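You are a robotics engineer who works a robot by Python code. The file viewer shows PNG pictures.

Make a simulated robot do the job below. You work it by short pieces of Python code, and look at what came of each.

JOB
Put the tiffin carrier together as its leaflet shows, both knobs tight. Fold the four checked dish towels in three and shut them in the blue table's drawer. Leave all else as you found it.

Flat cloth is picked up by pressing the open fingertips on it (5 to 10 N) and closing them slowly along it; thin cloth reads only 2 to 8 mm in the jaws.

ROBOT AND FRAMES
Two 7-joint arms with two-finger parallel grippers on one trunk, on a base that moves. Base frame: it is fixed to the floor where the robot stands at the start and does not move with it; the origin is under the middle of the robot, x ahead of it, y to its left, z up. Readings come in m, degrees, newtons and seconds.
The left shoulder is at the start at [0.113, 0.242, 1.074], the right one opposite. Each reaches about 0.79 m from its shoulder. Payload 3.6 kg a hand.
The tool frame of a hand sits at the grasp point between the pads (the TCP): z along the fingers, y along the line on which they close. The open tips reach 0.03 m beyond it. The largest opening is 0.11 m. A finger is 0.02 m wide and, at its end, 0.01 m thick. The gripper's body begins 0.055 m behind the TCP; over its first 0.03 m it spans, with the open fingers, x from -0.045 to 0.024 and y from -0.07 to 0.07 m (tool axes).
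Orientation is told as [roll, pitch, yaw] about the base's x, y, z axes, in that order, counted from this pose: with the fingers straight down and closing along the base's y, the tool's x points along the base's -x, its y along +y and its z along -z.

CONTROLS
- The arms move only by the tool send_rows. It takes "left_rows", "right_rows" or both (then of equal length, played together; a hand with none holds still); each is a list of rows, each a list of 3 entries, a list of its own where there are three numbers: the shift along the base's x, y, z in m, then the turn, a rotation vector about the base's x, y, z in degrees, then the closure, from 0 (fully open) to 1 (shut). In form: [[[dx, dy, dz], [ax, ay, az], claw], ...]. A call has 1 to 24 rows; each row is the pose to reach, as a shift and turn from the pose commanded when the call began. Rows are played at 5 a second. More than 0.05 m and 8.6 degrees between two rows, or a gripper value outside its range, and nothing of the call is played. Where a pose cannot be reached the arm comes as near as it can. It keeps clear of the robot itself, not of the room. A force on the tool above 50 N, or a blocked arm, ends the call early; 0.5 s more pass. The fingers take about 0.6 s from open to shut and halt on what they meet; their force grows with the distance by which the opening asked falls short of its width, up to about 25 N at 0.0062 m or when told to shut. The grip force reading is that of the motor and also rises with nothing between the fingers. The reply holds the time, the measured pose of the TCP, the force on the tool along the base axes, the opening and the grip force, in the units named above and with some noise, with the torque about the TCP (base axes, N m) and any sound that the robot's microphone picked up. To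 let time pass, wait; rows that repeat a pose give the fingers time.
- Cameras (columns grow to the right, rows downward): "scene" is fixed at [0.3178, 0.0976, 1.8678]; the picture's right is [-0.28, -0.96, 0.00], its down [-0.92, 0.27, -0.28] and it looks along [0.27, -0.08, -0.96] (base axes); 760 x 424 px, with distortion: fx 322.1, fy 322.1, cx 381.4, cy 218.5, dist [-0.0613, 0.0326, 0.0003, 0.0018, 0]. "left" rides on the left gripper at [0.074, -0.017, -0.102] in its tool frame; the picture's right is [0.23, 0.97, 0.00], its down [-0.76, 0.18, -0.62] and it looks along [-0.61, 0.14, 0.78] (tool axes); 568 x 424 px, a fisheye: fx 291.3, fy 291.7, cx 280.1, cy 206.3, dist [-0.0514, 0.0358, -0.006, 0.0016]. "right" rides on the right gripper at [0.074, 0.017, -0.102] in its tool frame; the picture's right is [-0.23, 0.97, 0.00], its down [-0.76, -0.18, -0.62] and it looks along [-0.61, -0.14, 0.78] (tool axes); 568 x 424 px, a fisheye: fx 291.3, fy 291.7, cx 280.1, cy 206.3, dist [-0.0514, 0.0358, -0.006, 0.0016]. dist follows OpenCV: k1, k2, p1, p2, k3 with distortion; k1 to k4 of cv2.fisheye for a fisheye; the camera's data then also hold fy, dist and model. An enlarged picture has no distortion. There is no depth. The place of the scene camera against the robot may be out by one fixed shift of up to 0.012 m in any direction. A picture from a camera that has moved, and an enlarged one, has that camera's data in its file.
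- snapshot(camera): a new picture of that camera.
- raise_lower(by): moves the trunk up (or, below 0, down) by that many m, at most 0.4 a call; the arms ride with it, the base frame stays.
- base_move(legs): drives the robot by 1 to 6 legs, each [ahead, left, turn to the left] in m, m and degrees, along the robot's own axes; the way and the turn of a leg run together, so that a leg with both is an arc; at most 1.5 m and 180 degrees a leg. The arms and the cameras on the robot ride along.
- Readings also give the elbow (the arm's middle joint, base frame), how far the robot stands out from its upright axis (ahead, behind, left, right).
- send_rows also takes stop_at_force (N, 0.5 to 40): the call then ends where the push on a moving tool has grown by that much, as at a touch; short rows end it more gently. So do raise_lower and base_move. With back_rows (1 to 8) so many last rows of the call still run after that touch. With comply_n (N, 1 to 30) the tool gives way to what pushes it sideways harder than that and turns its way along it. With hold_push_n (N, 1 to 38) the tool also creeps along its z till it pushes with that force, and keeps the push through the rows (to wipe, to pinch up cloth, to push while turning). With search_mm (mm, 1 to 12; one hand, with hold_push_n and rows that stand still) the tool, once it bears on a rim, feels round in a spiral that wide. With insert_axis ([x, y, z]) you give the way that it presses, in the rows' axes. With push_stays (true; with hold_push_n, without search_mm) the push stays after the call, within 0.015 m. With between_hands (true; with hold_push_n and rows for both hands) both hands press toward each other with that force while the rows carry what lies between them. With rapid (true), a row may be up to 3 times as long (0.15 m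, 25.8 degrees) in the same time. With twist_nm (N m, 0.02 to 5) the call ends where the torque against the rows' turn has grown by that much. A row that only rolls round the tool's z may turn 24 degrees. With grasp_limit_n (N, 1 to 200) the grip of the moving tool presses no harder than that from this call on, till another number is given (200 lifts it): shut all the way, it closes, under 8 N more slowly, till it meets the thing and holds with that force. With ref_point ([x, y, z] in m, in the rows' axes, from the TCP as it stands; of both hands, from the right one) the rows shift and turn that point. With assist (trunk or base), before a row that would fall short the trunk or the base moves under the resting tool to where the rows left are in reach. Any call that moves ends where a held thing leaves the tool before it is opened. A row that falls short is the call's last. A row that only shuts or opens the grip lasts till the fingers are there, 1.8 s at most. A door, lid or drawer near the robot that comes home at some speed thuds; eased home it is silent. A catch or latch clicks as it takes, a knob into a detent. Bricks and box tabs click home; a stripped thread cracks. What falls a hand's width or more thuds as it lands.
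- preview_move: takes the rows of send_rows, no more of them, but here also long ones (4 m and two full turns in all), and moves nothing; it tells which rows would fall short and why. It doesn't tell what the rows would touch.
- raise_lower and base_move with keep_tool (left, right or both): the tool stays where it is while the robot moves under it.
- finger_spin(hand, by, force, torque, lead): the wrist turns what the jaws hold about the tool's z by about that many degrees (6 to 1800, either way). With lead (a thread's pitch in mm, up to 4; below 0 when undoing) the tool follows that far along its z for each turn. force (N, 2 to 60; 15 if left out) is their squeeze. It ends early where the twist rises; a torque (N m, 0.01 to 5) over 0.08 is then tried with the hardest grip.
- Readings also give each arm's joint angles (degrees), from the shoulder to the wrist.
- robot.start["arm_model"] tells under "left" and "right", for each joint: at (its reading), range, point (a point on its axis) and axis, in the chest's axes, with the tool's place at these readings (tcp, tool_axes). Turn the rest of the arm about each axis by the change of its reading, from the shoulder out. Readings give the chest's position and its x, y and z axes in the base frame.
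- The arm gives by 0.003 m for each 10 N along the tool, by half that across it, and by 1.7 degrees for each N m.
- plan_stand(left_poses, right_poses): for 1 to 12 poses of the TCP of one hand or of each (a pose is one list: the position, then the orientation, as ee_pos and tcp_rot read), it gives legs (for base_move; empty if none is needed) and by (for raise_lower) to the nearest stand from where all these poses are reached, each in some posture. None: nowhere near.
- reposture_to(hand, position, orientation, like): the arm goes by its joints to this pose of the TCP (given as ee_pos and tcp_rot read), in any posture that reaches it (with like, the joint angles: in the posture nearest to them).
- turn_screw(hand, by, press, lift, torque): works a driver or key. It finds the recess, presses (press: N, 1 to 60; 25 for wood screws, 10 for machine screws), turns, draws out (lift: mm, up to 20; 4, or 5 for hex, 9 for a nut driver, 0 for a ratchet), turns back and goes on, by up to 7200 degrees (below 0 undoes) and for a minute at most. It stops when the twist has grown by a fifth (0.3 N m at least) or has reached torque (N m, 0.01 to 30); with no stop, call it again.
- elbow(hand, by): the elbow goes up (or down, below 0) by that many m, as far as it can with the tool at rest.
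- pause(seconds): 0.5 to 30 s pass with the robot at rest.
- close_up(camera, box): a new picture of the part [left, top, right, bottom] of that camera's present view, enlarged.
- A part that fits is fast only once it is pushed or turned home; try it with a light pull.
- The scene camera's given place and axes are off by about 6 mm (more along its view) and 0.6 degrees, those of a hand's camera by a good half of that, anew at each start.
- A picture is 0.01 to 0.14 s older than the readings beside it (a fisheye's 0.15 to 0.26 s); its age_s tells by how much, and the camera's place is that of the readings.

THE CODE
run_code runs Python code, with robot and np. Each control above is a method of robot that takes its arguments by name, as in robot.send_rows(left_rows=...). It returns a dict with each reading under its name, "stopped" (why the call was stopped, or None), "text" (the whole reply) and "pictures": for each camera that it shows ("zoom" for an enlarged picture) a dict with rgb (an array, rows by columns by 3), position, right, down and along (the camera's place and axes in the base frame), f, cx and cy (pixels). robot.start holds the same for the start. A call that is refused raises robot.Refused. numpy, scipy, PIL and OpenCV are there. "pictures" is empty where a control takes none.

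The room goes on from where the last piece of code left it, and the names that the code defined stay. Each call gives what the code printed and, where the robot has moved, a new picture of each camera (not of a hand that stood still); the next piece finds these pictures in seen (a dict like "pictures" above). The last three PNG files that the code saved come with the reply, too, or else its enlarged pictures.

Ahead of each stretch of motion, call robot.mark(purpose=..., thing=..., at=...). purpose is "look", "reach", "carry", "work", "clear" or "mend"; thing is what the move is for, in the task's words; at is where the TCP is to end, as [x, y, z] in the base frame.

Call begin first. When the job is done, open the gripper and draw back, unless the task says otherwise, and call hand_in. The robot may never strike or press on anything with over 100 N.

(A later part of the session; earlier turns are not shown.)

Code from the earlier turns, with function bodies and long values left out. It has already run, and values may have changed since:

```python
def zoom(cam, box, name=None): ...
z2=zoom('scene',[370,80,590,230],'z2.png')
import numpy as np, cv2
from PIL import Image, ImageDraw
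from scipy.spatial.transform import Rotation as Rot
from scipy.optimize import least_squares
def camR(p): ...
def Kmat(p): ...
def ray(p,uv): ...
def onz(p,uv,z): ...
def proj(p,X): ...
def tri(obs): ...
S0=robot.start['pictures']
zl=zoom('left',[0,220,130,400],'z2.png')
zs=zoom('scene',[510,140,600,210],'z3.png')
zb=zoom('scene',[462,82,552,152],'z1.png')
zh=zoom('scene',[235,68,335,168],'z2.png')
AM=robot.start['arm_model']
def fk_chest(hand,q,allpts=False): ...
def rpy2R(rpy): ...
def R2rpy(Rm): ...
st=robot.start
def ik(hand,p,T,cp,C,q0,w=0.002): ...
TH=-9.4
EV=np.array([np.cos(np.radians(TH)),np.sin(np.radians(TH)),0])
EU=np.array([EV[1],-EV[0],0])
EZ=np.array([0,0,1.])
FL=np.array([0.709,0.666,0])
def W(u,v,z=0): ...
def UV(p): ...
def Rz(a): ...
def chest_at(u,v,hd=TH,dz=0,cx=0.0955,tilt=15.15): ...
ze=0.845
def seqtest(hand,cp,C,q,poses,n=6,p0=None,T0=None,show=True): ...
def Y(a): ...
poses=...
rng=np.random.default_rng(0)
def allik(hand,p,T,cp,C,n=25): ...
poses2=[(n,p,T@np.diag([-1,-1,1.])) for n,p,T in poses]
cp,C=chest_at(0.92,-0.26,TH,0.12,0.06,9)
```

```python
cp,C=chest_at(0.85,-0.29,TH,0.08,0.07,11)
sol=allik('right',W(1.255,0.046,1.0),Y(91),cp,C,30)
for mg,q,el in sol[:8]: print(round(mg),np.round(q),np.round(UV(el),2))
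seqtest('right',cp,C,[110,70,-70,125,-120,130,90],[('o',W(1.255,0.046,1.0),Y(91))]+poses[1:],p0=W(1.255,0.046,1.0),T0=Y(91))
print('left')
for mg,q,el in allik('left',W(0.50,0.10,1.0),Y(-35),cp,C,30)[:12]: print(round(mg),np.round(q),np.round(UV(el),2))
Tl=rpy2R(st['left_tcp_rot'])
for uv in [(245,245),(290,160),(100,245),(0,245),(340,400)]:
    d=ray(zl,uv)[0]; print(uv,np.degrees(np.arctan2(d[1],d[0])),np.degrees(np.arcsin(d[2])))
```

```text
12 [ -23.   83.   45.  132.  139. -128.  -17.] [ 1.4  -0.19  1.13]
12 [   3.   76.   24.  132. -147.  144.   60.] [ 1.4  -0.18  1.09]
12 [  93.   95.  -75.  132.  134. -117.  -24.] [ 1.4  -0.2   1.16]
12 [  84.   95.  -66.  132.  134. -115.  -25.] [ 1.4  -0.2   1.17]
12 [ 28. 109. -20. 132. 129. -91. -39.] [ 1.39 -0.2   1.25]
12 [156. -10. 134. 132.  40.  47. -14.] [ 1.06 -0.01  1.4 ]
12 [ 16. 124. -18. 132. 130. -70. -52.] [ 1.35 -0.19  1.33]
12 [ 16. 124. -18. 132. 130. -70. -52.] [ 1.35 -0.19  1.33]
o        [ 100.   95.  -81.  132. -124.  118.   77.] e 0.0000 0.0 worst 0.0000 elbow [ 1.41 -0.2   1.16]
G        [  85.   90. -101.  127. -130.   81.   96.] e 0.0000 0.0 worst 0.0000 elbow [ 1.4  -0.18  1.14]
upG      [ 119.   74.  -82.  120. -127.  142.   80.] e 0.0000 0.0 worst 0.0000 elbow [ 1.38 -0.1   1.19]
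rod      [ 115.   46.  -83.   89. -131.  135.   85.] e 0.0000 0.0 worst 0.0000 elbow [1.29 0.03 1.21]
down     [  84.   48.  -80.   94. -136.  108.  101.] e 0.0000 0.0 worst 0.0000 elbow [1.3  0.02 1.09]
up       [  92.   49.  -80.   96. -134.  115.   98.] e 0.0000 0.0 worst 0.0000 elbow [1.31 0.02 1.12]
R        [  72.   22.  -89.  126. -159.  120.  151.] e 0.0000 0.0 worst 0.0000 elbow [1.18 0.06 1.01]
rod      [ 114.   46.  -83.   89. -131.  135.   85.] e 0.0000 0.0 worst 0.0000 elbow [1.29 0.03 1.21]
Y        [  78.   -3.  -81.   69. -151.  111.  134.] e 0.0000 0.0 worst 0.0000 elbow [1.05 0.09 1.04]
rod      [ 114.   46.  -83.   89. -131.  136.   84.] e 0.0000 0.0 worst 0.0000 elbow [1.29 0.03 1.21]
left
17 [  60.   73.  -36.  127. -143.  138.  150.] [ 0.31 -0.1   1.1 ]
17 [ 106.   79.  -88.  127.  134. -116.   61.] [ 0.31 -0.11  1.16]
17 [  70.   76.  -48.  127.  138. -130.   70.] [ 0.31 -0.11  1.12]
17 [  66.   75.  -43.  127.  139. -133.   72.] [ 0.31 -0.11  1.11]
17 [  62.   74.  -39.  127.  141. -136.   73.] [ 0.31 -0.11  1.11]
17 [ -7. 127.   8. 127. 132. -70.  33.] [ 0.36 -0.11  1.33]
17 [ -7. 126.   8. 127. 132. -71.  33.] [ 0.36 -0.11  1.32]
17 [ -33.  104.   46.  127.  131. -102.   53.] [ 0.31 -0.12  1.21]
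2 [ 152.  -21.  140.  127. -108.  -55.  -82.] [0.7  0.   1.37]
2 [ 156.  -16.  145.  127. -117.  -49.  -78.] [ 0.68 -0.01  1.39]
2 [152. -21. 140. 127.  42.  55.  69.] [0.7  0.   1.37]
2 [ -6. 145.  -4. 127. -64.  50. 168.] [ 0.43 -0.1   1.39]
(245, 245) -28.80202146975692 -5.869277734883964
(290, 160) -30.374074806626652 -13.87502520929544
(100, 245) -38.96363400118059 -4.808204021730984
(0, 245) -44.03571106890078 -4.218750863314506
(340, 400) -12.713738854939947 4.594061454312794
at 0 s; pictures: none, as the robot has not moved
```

```python
cur=dict(robot.start)
LOG=[]
def upd(r,quiet=False):
    global cur
    for k,v in r.items():
        if k not in('pictures',): cur[k]=v
    LOG.append(r.get('text'))
    if r.get('stopped'): print('STOPPED:',r['stopped'])
    return r
def P(h): return np.array(cur[h+'_ee_pos'],float)
def TT(h): return rpy2R(cur[h+'_tcp_rot'])
def Q(h): return np.array(cur[h+'_joint angles'],float)
def chest(): return np.array(cur['chest position'],float),np.array(cur['chest axes'],float).T
def show(hs=('left','right')):
    for h in hs:
        print(h,'p',P(h),'uv',UV(P(h)),'rot',cur[h+'_tcp_rot'],'F',cur[h+'_contact_force'],'M',cur[h+'_moment'],'w',cur[h+'_gripper_width'],'g',cur[h+'_grasp_force'],'q',np.round(Q(h)),'el',np.round(UV(cur[h+'_elbow']),2))
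    b=cur['robot x, y, heading']; print('t',cur['time_s'],'base',b,UV([b[0],b[1],0])[:2],'chest',cur['chest position'],'tilt',round(np.degrees(np.arcsin(-cur['chest axes'][0][2])),1))
def pre(p,yaw,bu,bv,bh=TH):
    b=cur['robot x, y, heading']; Rr=Rz(b[2]-bh)
    return np.array([b[0],b[1],0])+Rr@(p-W(bu,bv,0)), yaw+b[2]-bh
pr,yr=pre(W(1.255,0.046,1.02),91,0.85,-0.29)
pl,yl=pre(W(0.50,0.10,1.0),-38,0.85,-0.29)
print(pr,yr,pl,yl)
robot.mark(purpose='reach',thing='green tin',at=list(W(1.255,0.046,1.02)))
r=upd(robot.raise_lower(by=0.08)); print(r['text'])
r=upd(robot.reposture_to(hand='right',position=list(pr),orientation=[0,0,yr],like=[100,90,-81,130,-124,120,77])); print(r['text'])
show()
```

```text
[ 0.3343 -0.407   1.02  ] 100.30000000000001 [0.3896 0.3479 1.    ] -28.700000000000003
time_s: 1.5
left_ee_pos: [0.3681, 0.422, 0.9866]
left_tcp_rot: [-0.3, 0.5, 0.2]
left_contact_force: [0.2, 0.1, 0.1]
left_moment: [-0.02, 0.04, 0.0]
left_gripper_width: 0.1099
left_grasp_force: 0.0
left_joint angles: [81.4, -21.1, 66.8, 122.8, 35.5, 148.5, 22.6]
left_elbow: [0.3712, 0.1539, 1.0691]
right_ee_pos: [0.3507, 0.018, 1.0051]
right_tcp_rot: [0.4, 0.7, -0.3]
right_contact_force: [0.2, -0.2, 0.0]
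right_moment: [0.01, 0.02, -0.01]
right_gripper_width: 0.1099
right_grasp_force: 0.0
right_joint angles: [120.7, 9.4, -100.7, 114.3, -99.7, 89.4, -105.2]
right_elbow: [0.3769, -0.2651, 1.26]
trunk travel left (down, up): [-0.272, 0.491]
robot x, y, heading: [-0.0009, -0.0014, -0.1]
stands out: [0.44, 0.27, 0.49, 0.33]
chest position: [0.0644, 0.0003, 1.1577]
chest axes: [[0.9844, 0.0, -0.176], [0.0, 1.0, -0.0001], [0.176, 0.0001, 0.9844]]
time_s: 5.1
left_ee_pos: [0.367, 0.4218, 0.9876]
left_tcp_rot: [-0.2, 0.4, 0.2]
left_contact_force: [-0.1, -0.1, 0.0]
left_moment: [0.02, -0.01, 0.0]
left_gripper_width: 0.1099
left_grasp_force: 0.1
left_joint angles: [81.2, -21.1, 66.8, 122.8, 35.6, 148.5, 22.6]
left_elbow: [0.371, 0.154, 1.0699]
right_ee_pos: [0.3344, -0.4074, 1.0196]
right_tcp_rot: [0.1, -0.3, 100.3]
right_contact_force: [0.0, 0.3, 0.0]
right_moment: [-0.03, 0.01, -0.02]
right_gripper_width: 0.1099
right_grasp_force: 0.0
right_joint angles: [99.5, 93.9, -77.8, 130.1, -124.5, 122.6, 74.1]
right_elbow: [0.089, -0.555, 1.1622]
trunk travel left (down, up): [-0.272, 0.491]
robot x, y, heading: [-0.001, -0.0014, -0.1]
stands out: [0.44, 0.27, 0.49, 0.62]
chest position: [0.0631, -0.0001, 1.1588]
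chest axes: [[0.9847, 0.0, -0.1741], [0.0, 1.0, 0.0001], [0.1741, -0.0001, 0.9847]]
left p [0.367  0.4218 0.9876] uv [ 0.2968 -0.2975  0.9876] rot [-0.2, 0.4, 0.2] F [-0.1, -0.1, 0.0] M [0.02, -0.01, 0.0] w 0.1099 g 0.1 q [ 81. -21.  67. 123.  36. 148.  23.] el [ 0.56 -0.25  1.07]
right p [ 0.3344 -0.4074  1.0196] uv [ 1.1202 -0.1943  1.0196] rot [0.1, -0.3, 100.3] F [0.0, 0.3, 0.0] M [-0.03, 0.01, -0.02] w 0.1099 g 0.0 q [ 100.   94.  -78.  130. -124.  123.   74.] el [ 1.31 -0.41  1.16]
t 5.1 base [-0.001, -0.0014, -0.1] [ 0.7744 -0.5915] chest [0.0631, -0.0001, 1.1588] tilt 10.0
at 5 s; pictures: scene, right, left
```

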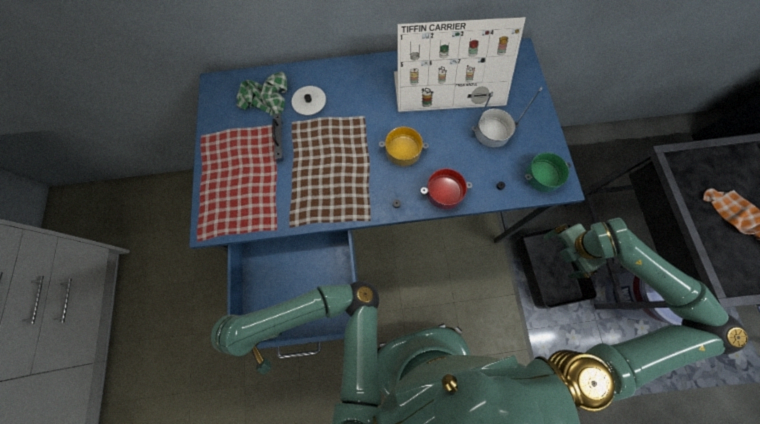

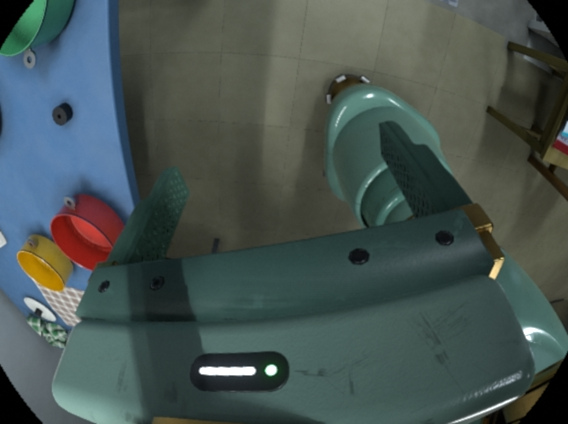

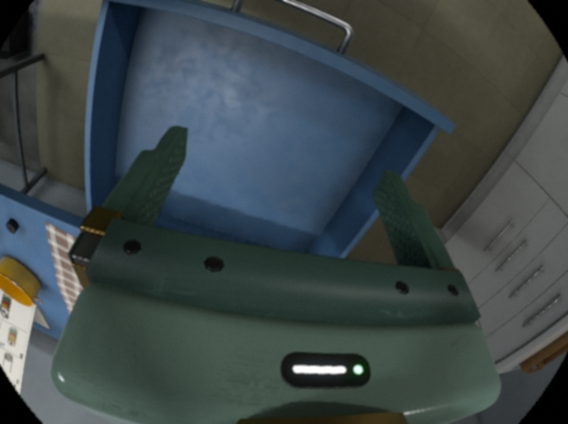

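```python
V1={k:dict(v) for k,v in seen.items()}
r1a=zoom('right',[0,0,150,200],'z1.png')
r1b=zoom('right',[0,170,150,360],'z2.png')
r1c=zoom('right',[300,60,568,400],'z3.png')
l1a=zoom('left',[60,0,480,280])
```

```text
at 5 s; pictures: z1.png, z2.png, z3.png
```

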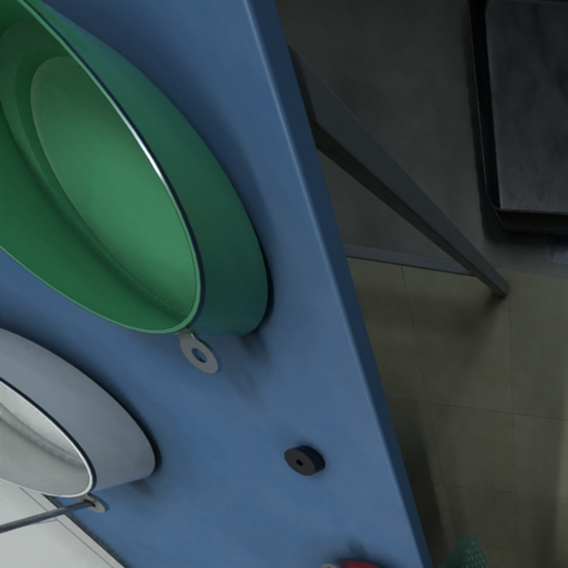

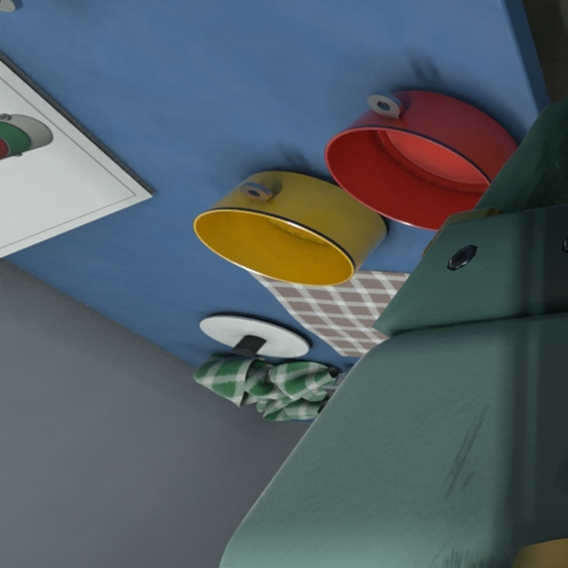

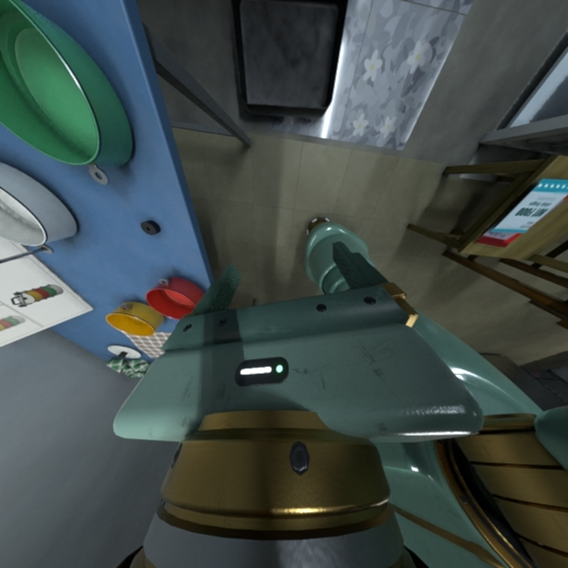

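```python
print('chair legs',onz(r1c,(408,228),0),onz(r1c,(445,171),0),onz(r1c,(445,254),0),'tub',onz(r1c,(242,115),0.1),onz(r1c,(330,112),0.1),'leg',onz(r1c,(248,144),0))
def goto_base(u,v,hd=TH,**kw):
    b=cur['robot x, y, heading']; d=Rz(-b[2])@(W(u,v,0)-np.array([b[0],b[1],0])); a=hd-b[2]
    # arc leg: body velocity constant
    t=np.radians(a)
    if abs(t)>1e-4:
        M=np.array([[np.sin(t)/t,-(1-np.cos(t))/t],[(1-np.cos(t))/t,np.sin(t)/t]]); dd=np.linalg.solve(M,d[:2])
    else: dd=d[:2]
    return upd(robot.base_move(legs=[[float(dd[0]),float(dd[1]),float(a)]],**kw))
r=upd(robot.reposture_to(hand='left',position=list(pl),orientation=[0,0,yl],like=[80,75,-55,127,-135,130,145]))
r=goto_base(0.85,-0.29); print(r['text'])
show()
```

```text
chair legs [-0.6634 -0.1133  0.    ] [-0.7122 -0.4638  0.    ] [-1.1283  0.1395  0.    ] tub [ 0.5207 -0.7296  0.1   ] [ 0.0931 -0.718   0.1   ] leg [ 0.5308 -0.6453  0.    ]
time_s: 15.3
left_ee_pos: [0.7234, 0.1597, 0.9999]
left_tcp_rot: [-0.1, 0.1, -37.6]
left_contact_force: [0.1, 0.3, 0.1]
left_moment: [-0.02, 0.02, 0.0]
left_gripper_width: 0.1099
left_grasp_force: 0.1
left_joint angles: [72.7, 75.2, -52.3, 125.4, -135.5, 129.4, 152.9]
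left_elbow: [0.5469, 0.379, 1.1249]
right_ee_pos: [0.551, -0.5777, 1.0195]
right_tcp_rot: [0.0, -0.3, 91.3]
right_contact_force: [0.1, 0.0, -0.2]
right_moment: [0.0, 0.03, 0.0]
right_gripper_width: 0.1099
right_grasp_force: 0.0
right_joint angles: [99.5, 93.9, -77.9, 130.0, -124.5, 122.4, 74.2]
right_elbow: [0.286, -0.6851, 1.1621]
trunk travel left (down, up): [-0.272, 0.491]
robot x, y, heading: [0.2846, -0.1227, -8.9]
stands out: [0.44, 0.33, 0.61, 0.62]
chest position: [0.3458, -0.133, 1.1591]
chest axes: [[0.9728, -0.1534, -0.1736], [0.1558, 0.9878, -0.0001], [0.1715, -0.0269, 0.9848]]
left p [0.7234 0.1597 0.9999] uv [0.4971 0.0969 0.9999] rot [-0.1, 0.1, -37.6] F [0.1, 0.3, 0.1] M [-0.02, 0.02, 0.0] w 0.1099 g 0.1 q [  73.   75.  -52.  125. -136.  129.  153.] el [ 0.31 -0.11  1.12]
right p [ 0.551  -0.5777  1.0195] uv [1.2528 0.0473 1.0195] rot [0.0, -0.3, 91.3] F [0.1, 0.0, -0.2] M [0.0, 0.03, 0.0] w 0.1099 g 0.0 q [ 100.   94.  -78.  130. -124.  122.   74.] el [ 1.4  -0.2   1.16]
t 15.3 base [0.2846, -0.1227, -8.9] [ 0.8474 -0.2899] chest [0.3458, -0.133, 1.1591] tilt 10.0
at 15 s; pictures: scene, right, left
```

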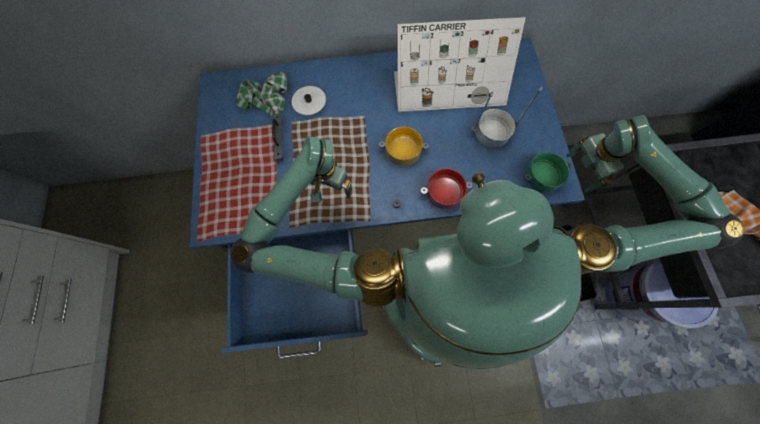

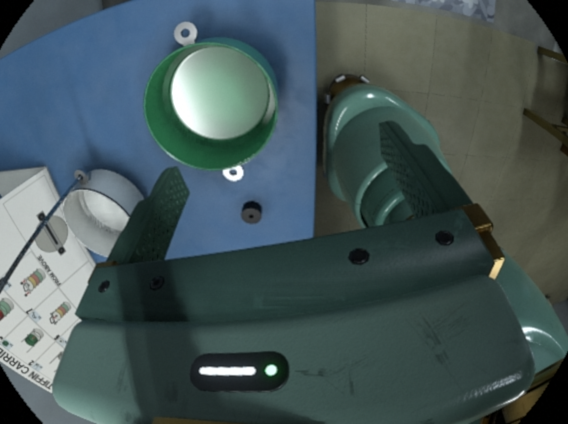

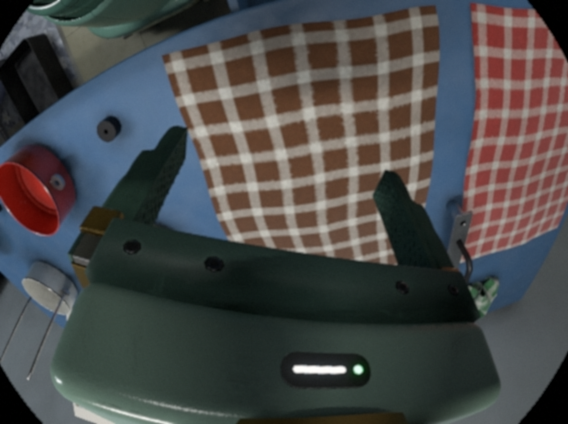

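```python
V2={k:dict(v) for k,v in seen.items()}
r2a=zoom('right',[125,15,300,190],'z1.png')
r2b=zoom('right',[0,160,130,290],'z2.png')
l2a=zoom('left',[0,260,100,390],'z3.png')
```

```text
at 15 s; pictures: z1.png, z2.png, z3.png
```

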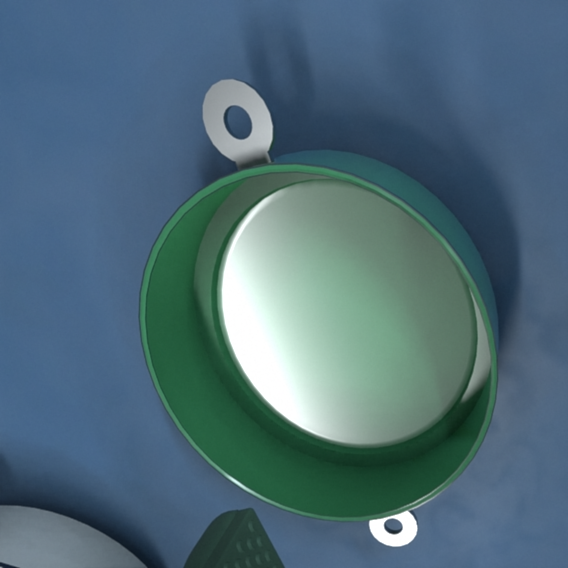

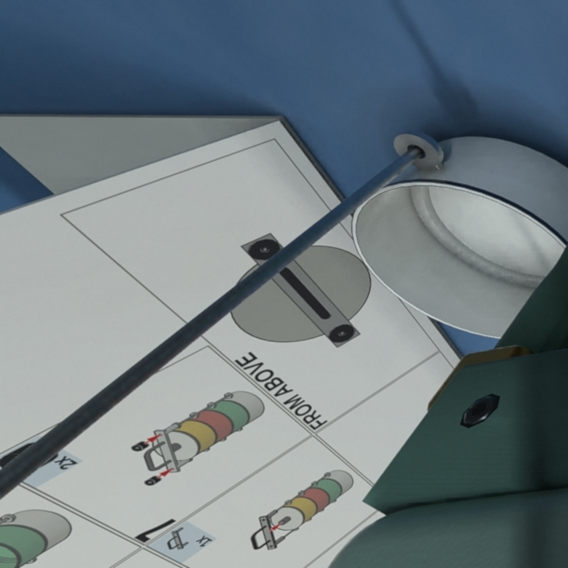

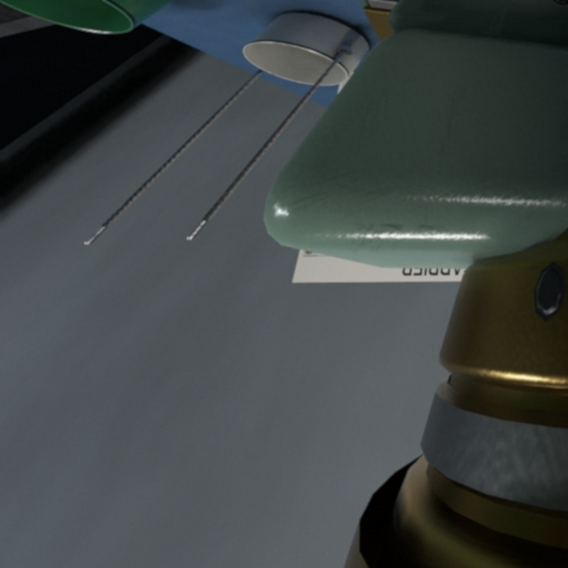

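```python
print('green earL',tri([(r2a,(393,526)),(r1a,(199,354))]))
print('green earL scene',tri([(r2a,(393,526)),(zs,(215,225))]))
print('knob2',tri([(V2['right'],(252,216)),(r1a,(299,463))]))
print('knob1',tri([(V2['left'],(106,130)),(zl,(128,66))]))
print('red earL-ish', onz(V2['left'],(57,183),0.845))
gL=tri([(r2a,(393,526)),(r1a,(199,354))])[0]
gR=onz(r2a,(238,122),gL[2]); print(gR,np.linalg.norm(gR-gL))
def campic(cam):
    if cam=='scene': return S0['scene']
    off=np.array([0.074,0.017 if cam=='right' else -0.017,-0.102]); s=1 if cam=='right' else -1
    ref=S0[cam]; T0=rpy2R(robot.start[cam+'_tcp_rot']); T=TT(cam)
    d=dict(ref); d.pop('rgb')
    for k in('right','down','along'): d[k]=T@T0.T@np.array(ref[k])
    d['position']=P(cam)+T@off
    return d
def look(cam,X,half=15,name=None):
    uv=proj(campic(cam),X)
    return zoom(cam,[float(uv[0]-half),float(uv[1]-half),float(uv[0]+half),float(uv[1]+half)],name)
print(proj(campic('right'),[0.8137,-0.5647,1.05]),proj(campic('right'),[0.8389,-0.408,1.05]))
l2b=zoom('left',[0,355,40,395],'z1.png'); print(l2b['f'])
try:
    r2c=zoom('right',[0,300,60,424],'z2.png'); print(r2c['f'])
except Exception as e: print(e)
```

```text
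green earL (array([ 0.618 , -0.4993,  0.8537]), [0.0007880880057588981, 0.0007880880057588576])
green earL scene (array([ 0.6081, -0.507 ,  0.8669]), [0.006058684271849811, 0.0060586842718494864])
knob2 (array([ 0.6228, -0.4118,  0.8269]), [0.00012955399758945714, 0.00012955399758935745])
knob1 (array([ 0.6686, -0.0376,  0.8259]), [0.00046933598709277344, 0.0004693359870926189])
red earL-ish [ 0.6798 -0.1526  0.845 ]
[ 0.6212 -0.6555  0.8537] 0.15621587549122898
[-15.2428 283.776 ] [ 75.2171 364.0974]
422.5
332.2
at 15 s; pictures: z1.png, z2.png
```

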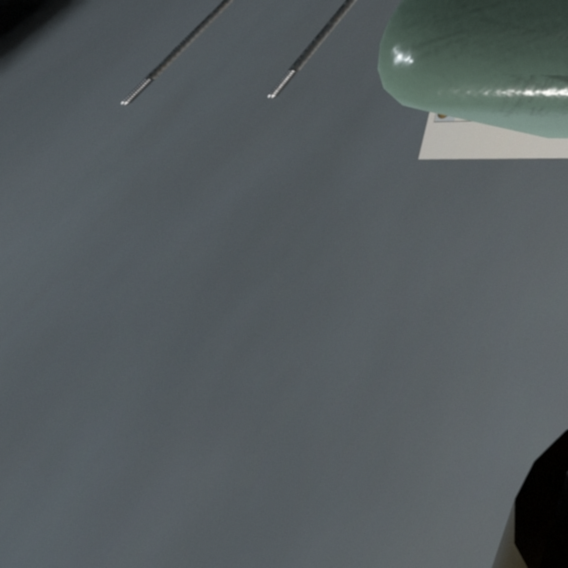

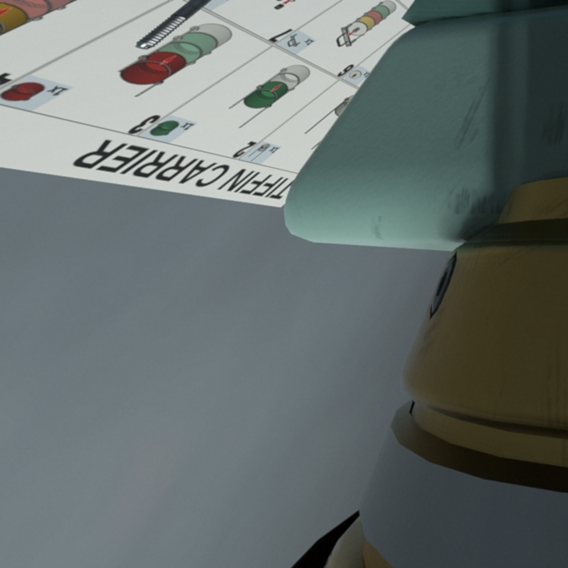

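```python
def box_for(p,uv,cam,half):
    d=ray(p,uv)[0]; c=campic(cam); u=proj(c,np.array(c['position'])+d); print(u)
    return [float(max(0,u[0]-half)),float(u[1]-half),float(u[0]+half),float(u[1]+half)]
l2c=zoom('left',box_for(l2b,(272,95),'left',4),'z1.png'); print(l2c['f'])
try:
    l2d=zoom('left',box_for(l2b,(125,101),'left',4),'z2.png'); print(l2d['f'])
except Exception as e: print(e)
print(box_for(r2c,(142,42),'right',4))
r2d=zoom('right',[0,275,10,295],'z3.png'); print(r2d['f'])
print(tri([(r2c,(140,45)),(l2b,(123,103))]))
```

```text
[ 28.0998 378.7841]
2118.9
[ -2.2907 365.3616]
489.5
[ -9.1274 301.1136]
[0.0, 297.113572400482, -5.127446915354312, 305.113572400482]
2118.9
(array([ 0.83  , -0.5436,  1.0572]), [0.0025812236064545768, 0.002581223606454912])
at 15 s; pictures: z1.png, z2.png, z3.png
```

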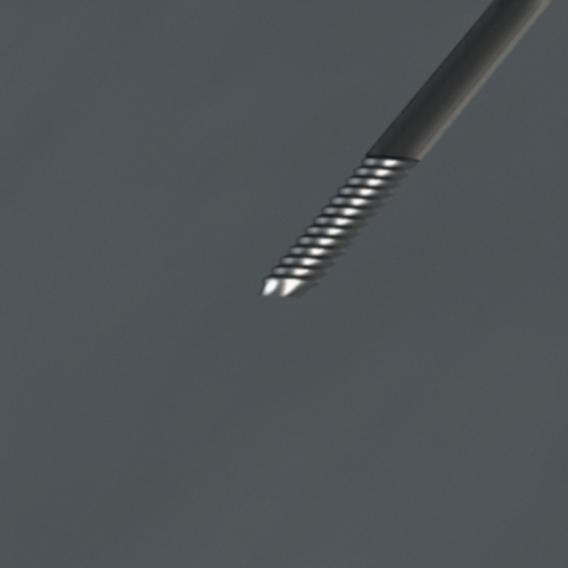

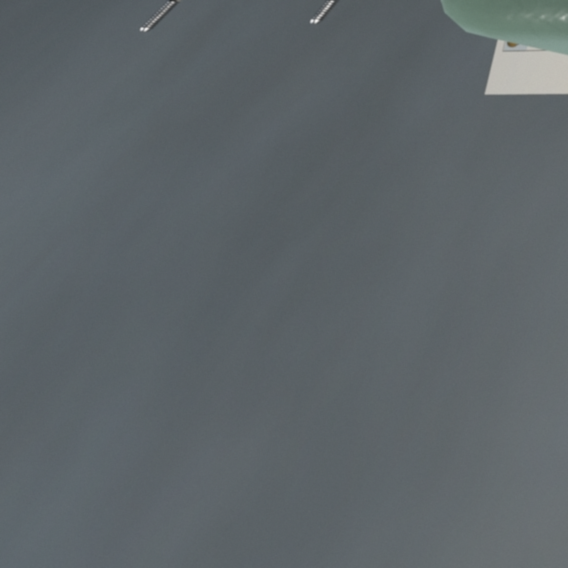

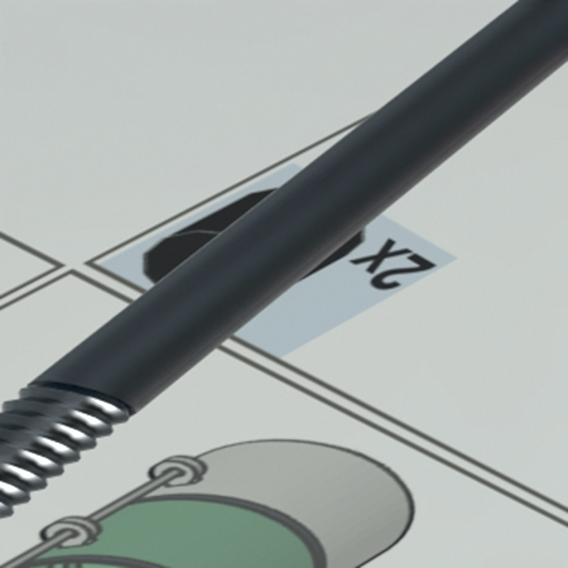

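```python
def circ(c,r,n=120,N=None):
    a=np.linspace(0,2*np.pi,n,endpoint=False)
    if N is None: e1,e2=np.array([1.,0,0]),np.array([0,1.,0])
    else:
        N=np.array(N,float)/np.linalg.norm(N); e1=np.cross([0,1.,0],N); e1/=np.linalg.norm(e1); e2=np.cross(N,e1)
    return np.array(c)+r*(np.cos(a)[:,None]*e1+np.sin(a)[:,None]*e2)
def overlay(p,sets,name,scale=1.5,crop=None,cols=('red','yellow','cyan','magenta','lime','orange','white')):
    im=Image.fromarray(p['rgb']); o=np.zeros(2)
    if crop: im=im.crop(crop); o=np.array(crop[:2],float)
    im=im.resize((int(im.width*scale),int(im.height*scale)),Image.BICUBIC); d=ImageDraw.Draw(im)
    for i,s in enumerate(sets):
        for uv in np.atleast_2d(proj(p,np.array(s))):
            x,y=(uv-o+.5)*scale-.5; d.ellipse([x-1,y-1,x+1,y+1],fill=cols[i%len(cols)])
    im.save(name)
def fitcirc(obs,x0):
    def f(x):
        out=[]
        for p,pts in obs:
            X=onz(p,np.array(pts,float),x[2]); out+=list(np.hypot(X[:,0]-x[0],X[:,1]-x[1])-x[3])
        return np.array(out)
    s=least_squares(f,x0,x_scale=0.01); return s.x,np.abs(s.fun).max()
x,e=fitcirc([(r2a,[(142,310),(160,240),(203,193),(300,167),(380,191),(450,250),(493,350),(484,440),(420,504),(355,519),(240,481),(171,400)]),(r1a,[(196,270),(185,322),(150,331),(85,305),(20,262),(160,172),(100,86),(50,22)])],[0.62,-0.577,0.86,0.062])
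print(x,e); gC=x
overlay(r2a,[circ(x[:3],x[3]),circ(gL,.0045,24),circ(gR,.0045,24),circ(gR,.011,34)],'z1.png')
overlay(r1a,[circ(x[:3],x[3]),circ(gL,.0045,24),circ([x[0],x[1],0.815],x[3])],'z2.png')
# scene camera calibration
kn2=tri([(V2['right'],(252,216)),(r1a,(299,463))])[0]; kn1=tri([(V2['left'],(106,130)),(zl,(128,66))])[0]
bR=tri([(r2b,(416,152)),(l2a,(275,60))]); print('bR?',bR)
bL=tri([(r1a,(92,503)),(l2a,(345,49))]); print('bL',bL)
print('brown FR',tri([(V2['left'],(163,55)),(zl,(231,53))]))
print('redR ear',onz(r1b,(384,105),0.8537),'yel',onz(r1b,(255,191),0.8537),'baseR',onz(r2b,(416,152),0.8537),'baseL',onz(r1a,(92,503),0.8537))
for n,p,uv,X in [('gL',zs,(215,225),gL),('gR',zs,(460,152),gR),('kn2',zs,(54,272),kn2),('kn1',z2,(145,348),kn1),('redR',z2,(345,297),onz(r1b,(384,105),0.8537)),('yelR',z2,(225,189),onz(r1b,(255,191),0.8537)),('bR',zb,(435,255),onz(r2b,(416,152),0.8537))]:
    print(n,X,X-onz(p,uv,X[2]))
```

```text
[ 0.6184 -0.5775  0.8661  0.0649] 0.0016006388776954178
bR? (array([ 0.8332, -0.5401,  0.848 ]), [0.0016520350959278323, 0.001652035095927889])
bL (array([ 0.8536, -0.3886,  0.8512]), [0.0039542011481055435, 0.003954201148105569])
brown FR (array([0.6362, 0.0679, 0.8129]), [0.0003007807920047678, 0.00030078079200481606])
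redR ear [ 0.6451 -0.2917  0.8537] yel [ 0.8235 -0.2012  0.8537] baseR [ 0.8246 -0.5428  0.8537] baseL [ 0.8404 -0.3898  0.8537]
gL [ 0.618  -0.4993  0.8537] [0.0125 0.0144 0.    ]
gR [ 0.6212 -0.6555  0.8537] [0.0131 0.0151 0.    ]
kn2 [ 0.6228 -0.4118  0.8269] [ 0.0107  0.0145 -0.    ]
kn1 [ 0.6686 -0.0376  0.8259] [ 0.0195  0.0159 -0.    ]
redR [ 0.6451 -0.2917  0.8537] [0.0105 0.0142 0.    ]
yelR [ 0.8235 -0.2012  0.8537] [0.0061 0.0098 0.    ]
bR [ 0.8246 -0.5428  0.8537] [0.0151 0.0163 0.    ]
at 15 s; pictures: z1.png, z2.png
```

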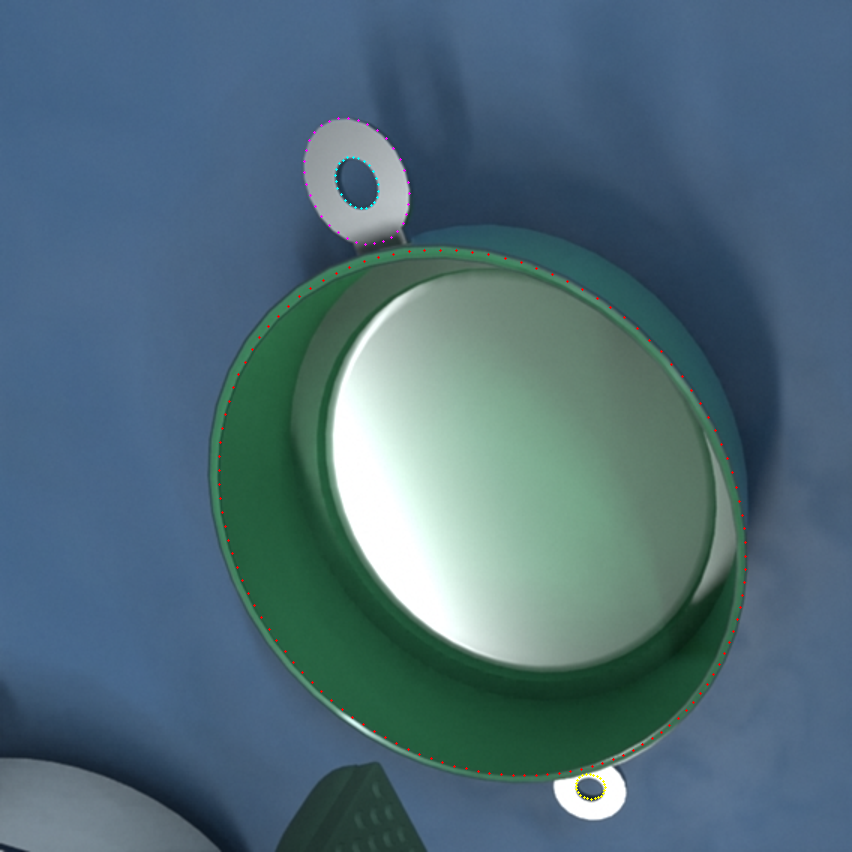

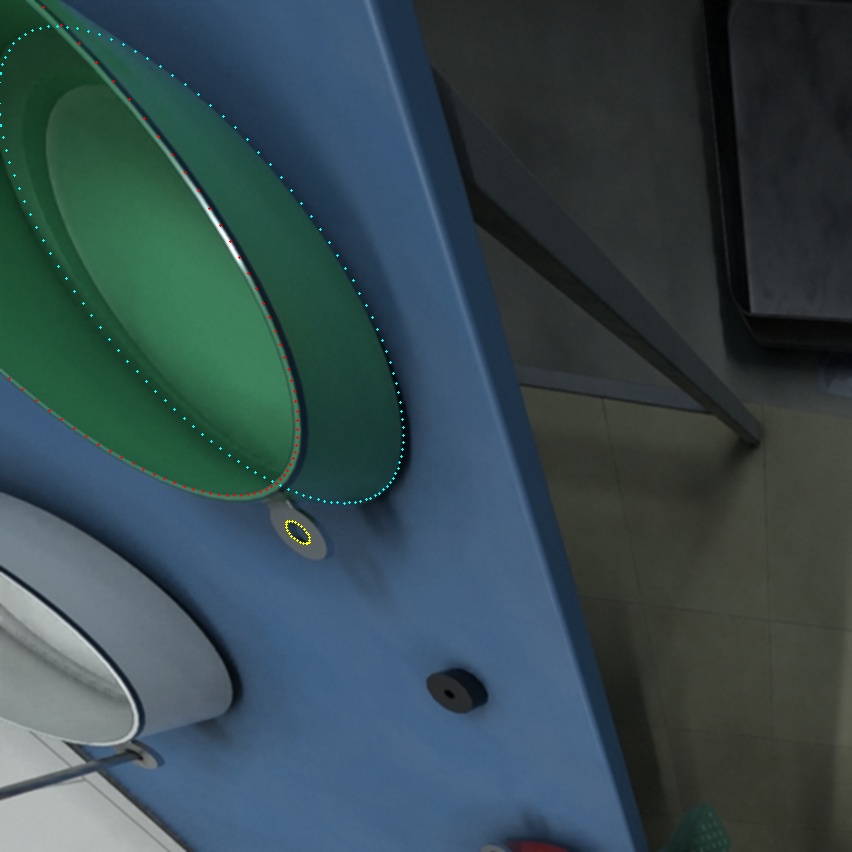

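```python
CL={'left':0.0,'right':0.0}
def cw(w): return float(np.clip(1-w/0.11,0,1))
def dense(h,wps,blend=0.04,start=None):
    # wps: (p,T or None,closure or None)
    p0,T0,c0=start if start else (P(h),TT(h),CL[h])
    K=[(np.array(p0,float),T0,c0)]
    for w in wps:
        w=tuple(w)+(None,)*(3-len(w))
        K.append((K[-1][0] if w[0] is None else np.array(w[0],float),K[-1][1] if w[1] is None else w[1],K[-1][2] if w[2] is None else w[2]))
    def lerp(a,b,s):
        rv=Rot.from_matrix(b[1]@a[1].T).as_rotvec()
        return (a[0]+(b[0]-a[0])*s,Rot.from_rotvec(rv*s).as_matrix()@a[1],a[2]+(b[2]-a[2])*s)
    out=[K[0]]; prev=K[0]
    for i in range(1,len(K)):
        if i<len(K)-1 and blend>0:
            la=np.linalg.norm(K[i][0]-K[i-1][0]); lb=np.linalg.norm(K[i+1][0]-K[i][0])
            a=lerp(K[i],K[i-1],min(0.5,blend/max(la,1e-6))); b=lerp(K[i],K[i+1],min(0.5,blend/max(lb,1e-6)))
            out+=[lerp(prev,a,s) for s in np.linspace(0,1,21)[1:]]
            out+=[lerp(lerp(a,K[i],s),lerp(K[i],b,s),s) for s in np.linspace(0,1,13)[1:]]; prev=b
        else:
            out+=[lerp(prev,K[i],s) for s in np.linspace(0,1,21)[1:]]; prev=K[i]
    return out,lerp
def plan(h,wps,step=0.045,astep=8.0,blend=0.04,n=None,start=None,cstep=0.35,ease=True):
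    D,lerp=dense(h,wps,blend,start)
    ds=[max(np.linalg.norm(b[0]-a[0])/step,np.degrees(Rot.from_matrix(b[1]@a[1].T).magnitude())/astep,abs(b[2]-a[2])/cstep,1e-6) for a,b in zip(D,D[1:])]
    S=np.r_[0,np.cumsum(ds)]; Ltot=S[-1]
    def prof(n):
        v=np.ones(n)
        if ease and n>=3: v[0]=0.55; v[-1]=0.4
        if ease and n>=6: v[-2]=0.75
        return v
    if n is None:
        n=1
        while prof(n).sum()<Ltot-1e-6: n+=1
    v=prof(n); ss=np.cumsum(v)/v.sum()*Ltot; out=[]
    for s in ss:
        i=min(np.searchsorted(S,s,side='right')-1,len(D)-2); out.append(lerp(D[i],D[i+1],float(np.clip((s-S[i])/(S[i+1]-S[i]),0,1))))
    return out
def torows(seq,p0,T0):
    return [[[float(x) for x in (p-p0)],[float(x) for x in np.degrees(Rot.from_matrix(T@T0.T).as_rotvec())],float(np.clip(c,0,1))] for p,T,c in seq]
def play(left=None,right=None,preview=False,**kw):
    seqs={h:s for h,s in(('left',left),('right',right)) if s is not None}
    n=max(len(s) for s in seqs.values())
    for h in seqs: seqs[h]=list(seqs[h])+[seqs[h][-1]]*(n-len(seqs[h]))
    base={h:(P(h),TT(h)) for h in seqs}
    if preview:
        idx=np.unique(np.linspace(0,n-1,min(n,24)).round().astype(int))
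        r=robot.preview_move(**{h+'_rows':torows([seqs[h][i] for i in idx],*base[h]) for h in seqs}); print('PREVIEW',r['text']); return r
    k=int(np.ceil(n/24)); m=int(np.ceil(n/k))
    for i in range(0,n,m):
        r=upd(robot.send_rows(**{h+'_rows':torows(seqs[h][i:i+m],*base[h]) for h in seqs},**kw))
        for h in seqs:
            e=seqs[h][i:i+m][-1]; base[h]=(e[0],e[1]); CL[h]=e[2]
        known=tuple(cur.keys())
        for line in r['text'].split('\n'):
            if not line.startswith(('time_s','left_','right_','trunk travel','robot x','stands out','chest ')): print('  >>',line)
        if r.get('stopped'): break
    return r
def mv(h,wps,preview=False,pk={},**kw): return play(**{h:plan(h,wps,**pk)},preview=preview,**kw)
def grip(h,c,n=1,**kw):
    r=upd(robot.send_rows(**{h+'_rows':[[[0,0,0],[0,0,0],c]]*n},**kw)); CL[h]=c; return r
def totool(h,X): return (np.array(X)-P(h))@TT(h)
ctr=np.array([0.6192,-0.5775,0.866]); yaw=91.2
gp=ctr-0.065*np.array([np.cos(np.radians(yaw-90)),np.sin(np.radians(yaw-90)),0]); gp[2]=0.861
robot.mark(purpose='reach',thing='green tin',at=list(gp))
mv('right',[(gp+[0,0,0.05],Y(yaw),cw(0.04)),(gp,None,None)],preview=True)
r=mv('right',[(gp+[0,0,0.05],Y(yaw),cw(0.04)),(gp,None,None)],pk=dict(step=0.035))
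show(['right'])
r3a=zoom('right',[0,0,330,260],'z1.png')
```

```text
PREVIEW every row is in reach
  >> right joints allow a turn about the tool's z of: [70.0, -260.0]
right p [ 0.5542 -0.5789  0.8608] uv [1.2535 0.0506 0.8608] rot [0.1, -0.2, 91.4] F [0.1, 0.0, -0.1] M [0.0, 0.01, 0.0] w 0.0391 g 0.0 q [  82.   91.  -94.  126. -128.   86.   93.] el [ 1.4  -0.18  1.15]
t 17.0 base [0.2845, -0.1227, -8.9] [ 0.8474 -0.29  ] chest [0.3459, -0.1331, 1.1591] tilt 10.0
at 17 s; pictures: scene, right, z1.png
```

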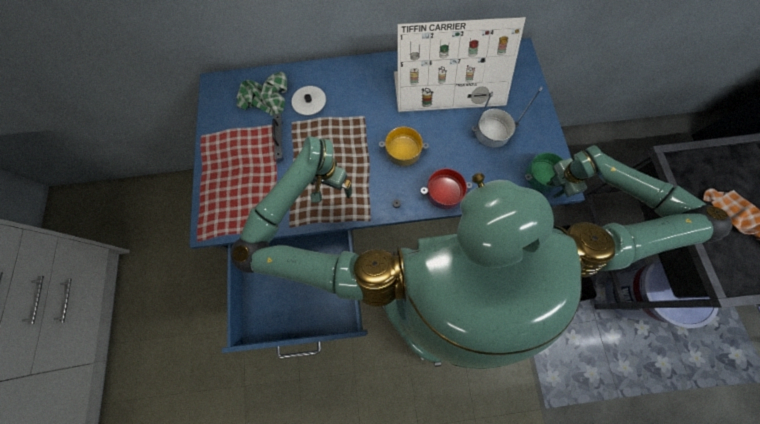

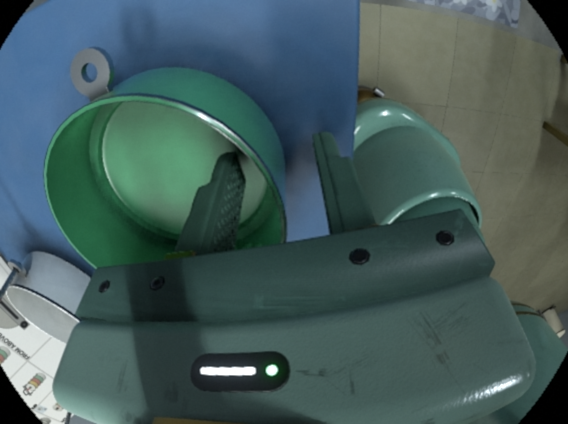

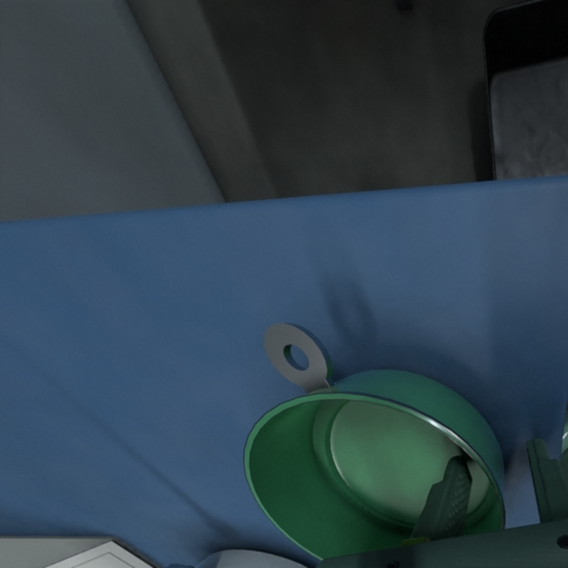

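```python
print('gR',tri([(r3a,(296,357)),(r2a,(238,122))]))
V3=dict(seen['right'])
r=grip('right',1.0); show(['right'])
r4a=zoom('right',[60,40,125,105],'z1.png')
r4b=zoom('right',[40,70,310,275],'z2.png')
r4c=zoom('right',[240,115,320,245],'z3.png')
```

```text
gR (array([ 0.6218, -0.6556,  0.8517]), [7.14830687891908e-05, 7.148306878900159e-05])
right p [ 0.5545 -0.5791  0.8612] uv [1.2536 0.0509 0.8612] rot [0.2, -0.2, 91.4] F [1.2, -0.8, 2.0] M [0.04, 0.04, -0.02] w 0.0034 g 24.6 q [  82.   91.  -94.  126. -128.   86.   93.] el [ 1.4  -0.18  1.15]
t 17.6 base [0.2845, -0.1227, -8.9] [ 0.8474 -0.29  ] chest [0.3461, -0.1332, 1.159] tilt 10.0
at 18 s; pictures: scene, right, z1.png, z2.png, z3.png
```

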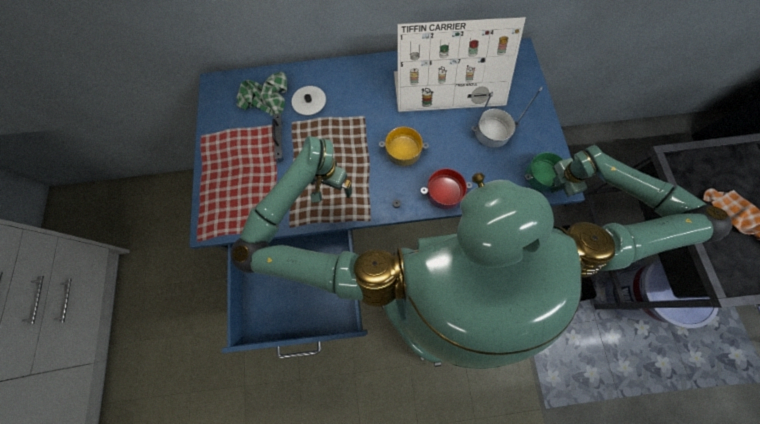

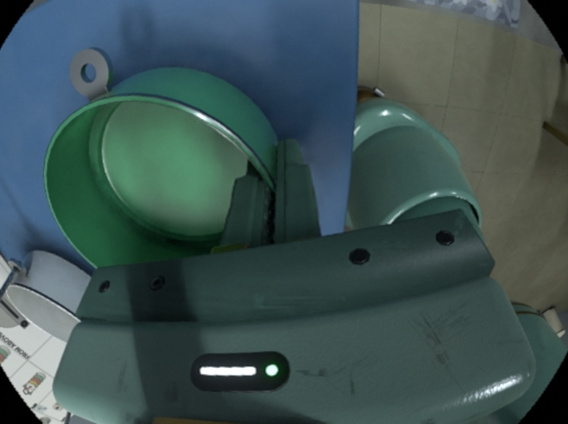

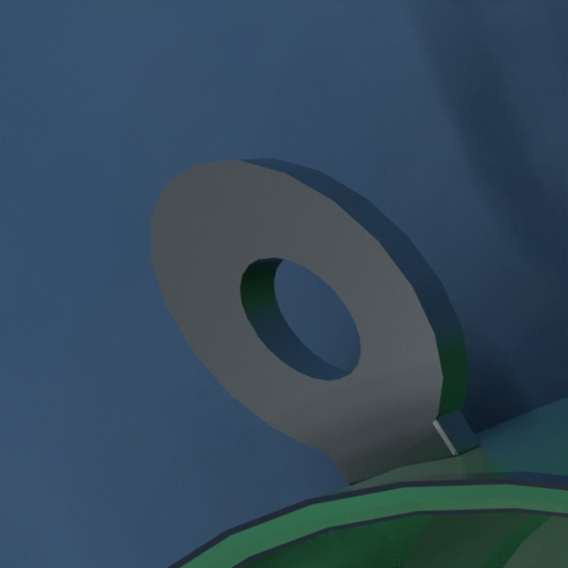

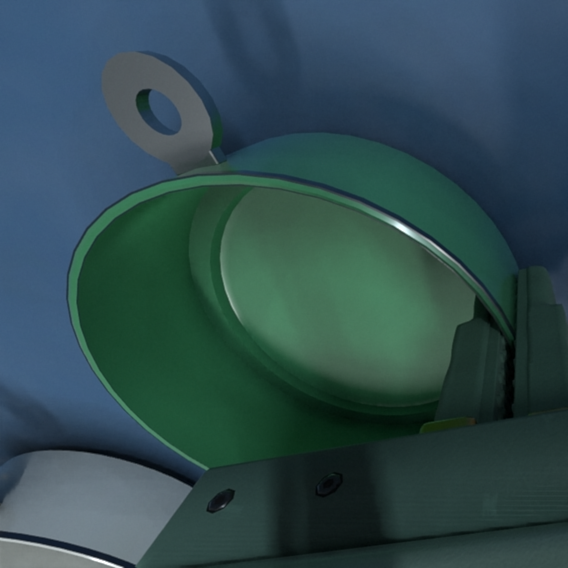

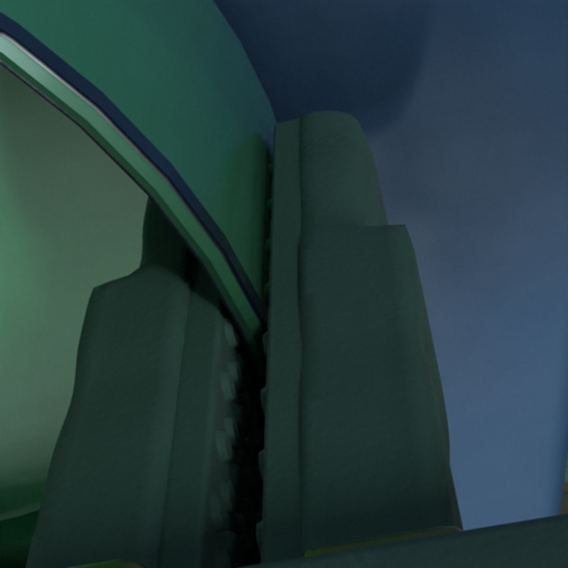

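```python
earR0=onz(r4a,(300,318),0.8517); print(earR0, totool('right',earR0))
xr,e=fitcirc([(r4b,[(75,300),(90,235),(130,200),(230,179),(330,194),(400,227),(470,280),(505,325),(100,370),(150,425),(200,464)])],[0.62,-0.577,0.864,0.065]); print(xr,e)
for z in (0.862,0.864,0.866):
    X=onz(r4b,np.array([(75,300),(90,235),(130,200),(230,179),(330,194),(400,227),(470,280),(505,325),(100,370),(150,425),(200,464)],float),z)
    s=least_squares(lambda c:np.hypot(X[:,0]-c[0],X[:,1]-c[1])-c[2],[0.62,-0.577,0.065]); print(z,s.x,np.abs(s.fun).max(),totool('right',[s.x[0],s.x[1],z]))
bc=np.array([0.837,-0.467,0]); yaw=81.0
def tcp_for(c,yaw,z): 
    p=np.array(c,float)-0.0655*np.array([np.cos(np.radians(yaw-90)),np.sin(np.radians(yaw-90)),0]); p[2]=z; return p
tp=tcp_for(bc,yaw,1.125)
robot.mark(purpose='carry',thing='green tin',at=list(tcp_for(bc,yaw,0.91)))
p0=P('right')
wps=[(p0+[0,0,0.10],None,None),(p0+[0.06,0.03,0.264],Y(86),None),(tp,Y(yaw),None)]
mv('right',wps,preview=True)
r=mv('right',wps,pk=dict(blend=0.06)); show(['right'])
```

```text
[ 0.6229 -0.6558  0.8517] [ 0.0784 -0.0665  0.009 ]
[ 0.5392 -0.653   0.9617  0.    ] 4.167472922687209e-09
0.862 [ 0.6221 -0.5755  0.0667] 0.0010717327199690624 [-0.002  -0.0677 -0.001 ]
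0.864 [ 0.6205 -0.577   0.0654] 0.0010502345098254845 [-0.0005 -0.066  -0.003 ]
0.866 [ 0.6188 -0.5786  0.064 ] 0.0010287343479239708 [ 0.0011 -0.0643 -0.005 ]
PREVIEW every row is in reach
  >> right joints allow a turn about the tool's z of: [100.0, -260.0]
right p [ 0.7718 -0.4562  1.1252] uv [1.0969 0.2452 1.1252] rot [0.1, 0.1, 80.8] F [-0.2, -0.1, -1.9] M [0.01, 0.08, -0.01] w 0.0036 g 24.7 q [ 112.   42.  -80.   86. -136.  140.   82.] el [1.27 0.04 1.22]
t 20.5 base [0.2845, -0.1227, -8.9] [ 0.8474 -0.29  ] chest [0.3458, -0.1329, 1.1609] tilt 9.9
at 20 s; pictures: scene, right
```

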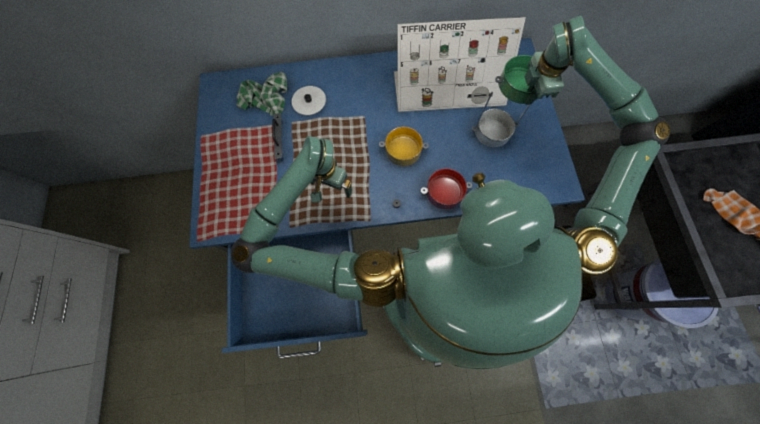

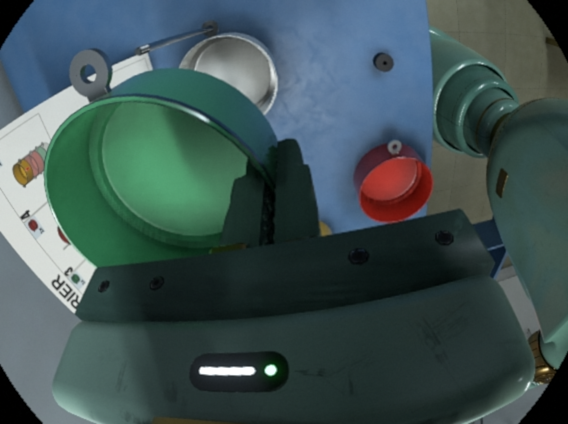

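```python
V5={k:dict(v) for k,v in seen.items()}
r5a=zoom('right',[65,25,165,105],'z1.png')
s5a=zoom('scene',[478,60,542,108],'z2.png')
l5a=zoom('left',[20,370,60,410],'z3.png')
r5b=zoom('right',[165,10,295,120])
r5c=zoom('right',[345,130,445,230])
```

```text
at 20 s; pictures: z1.png, z2.png, z3.png
```

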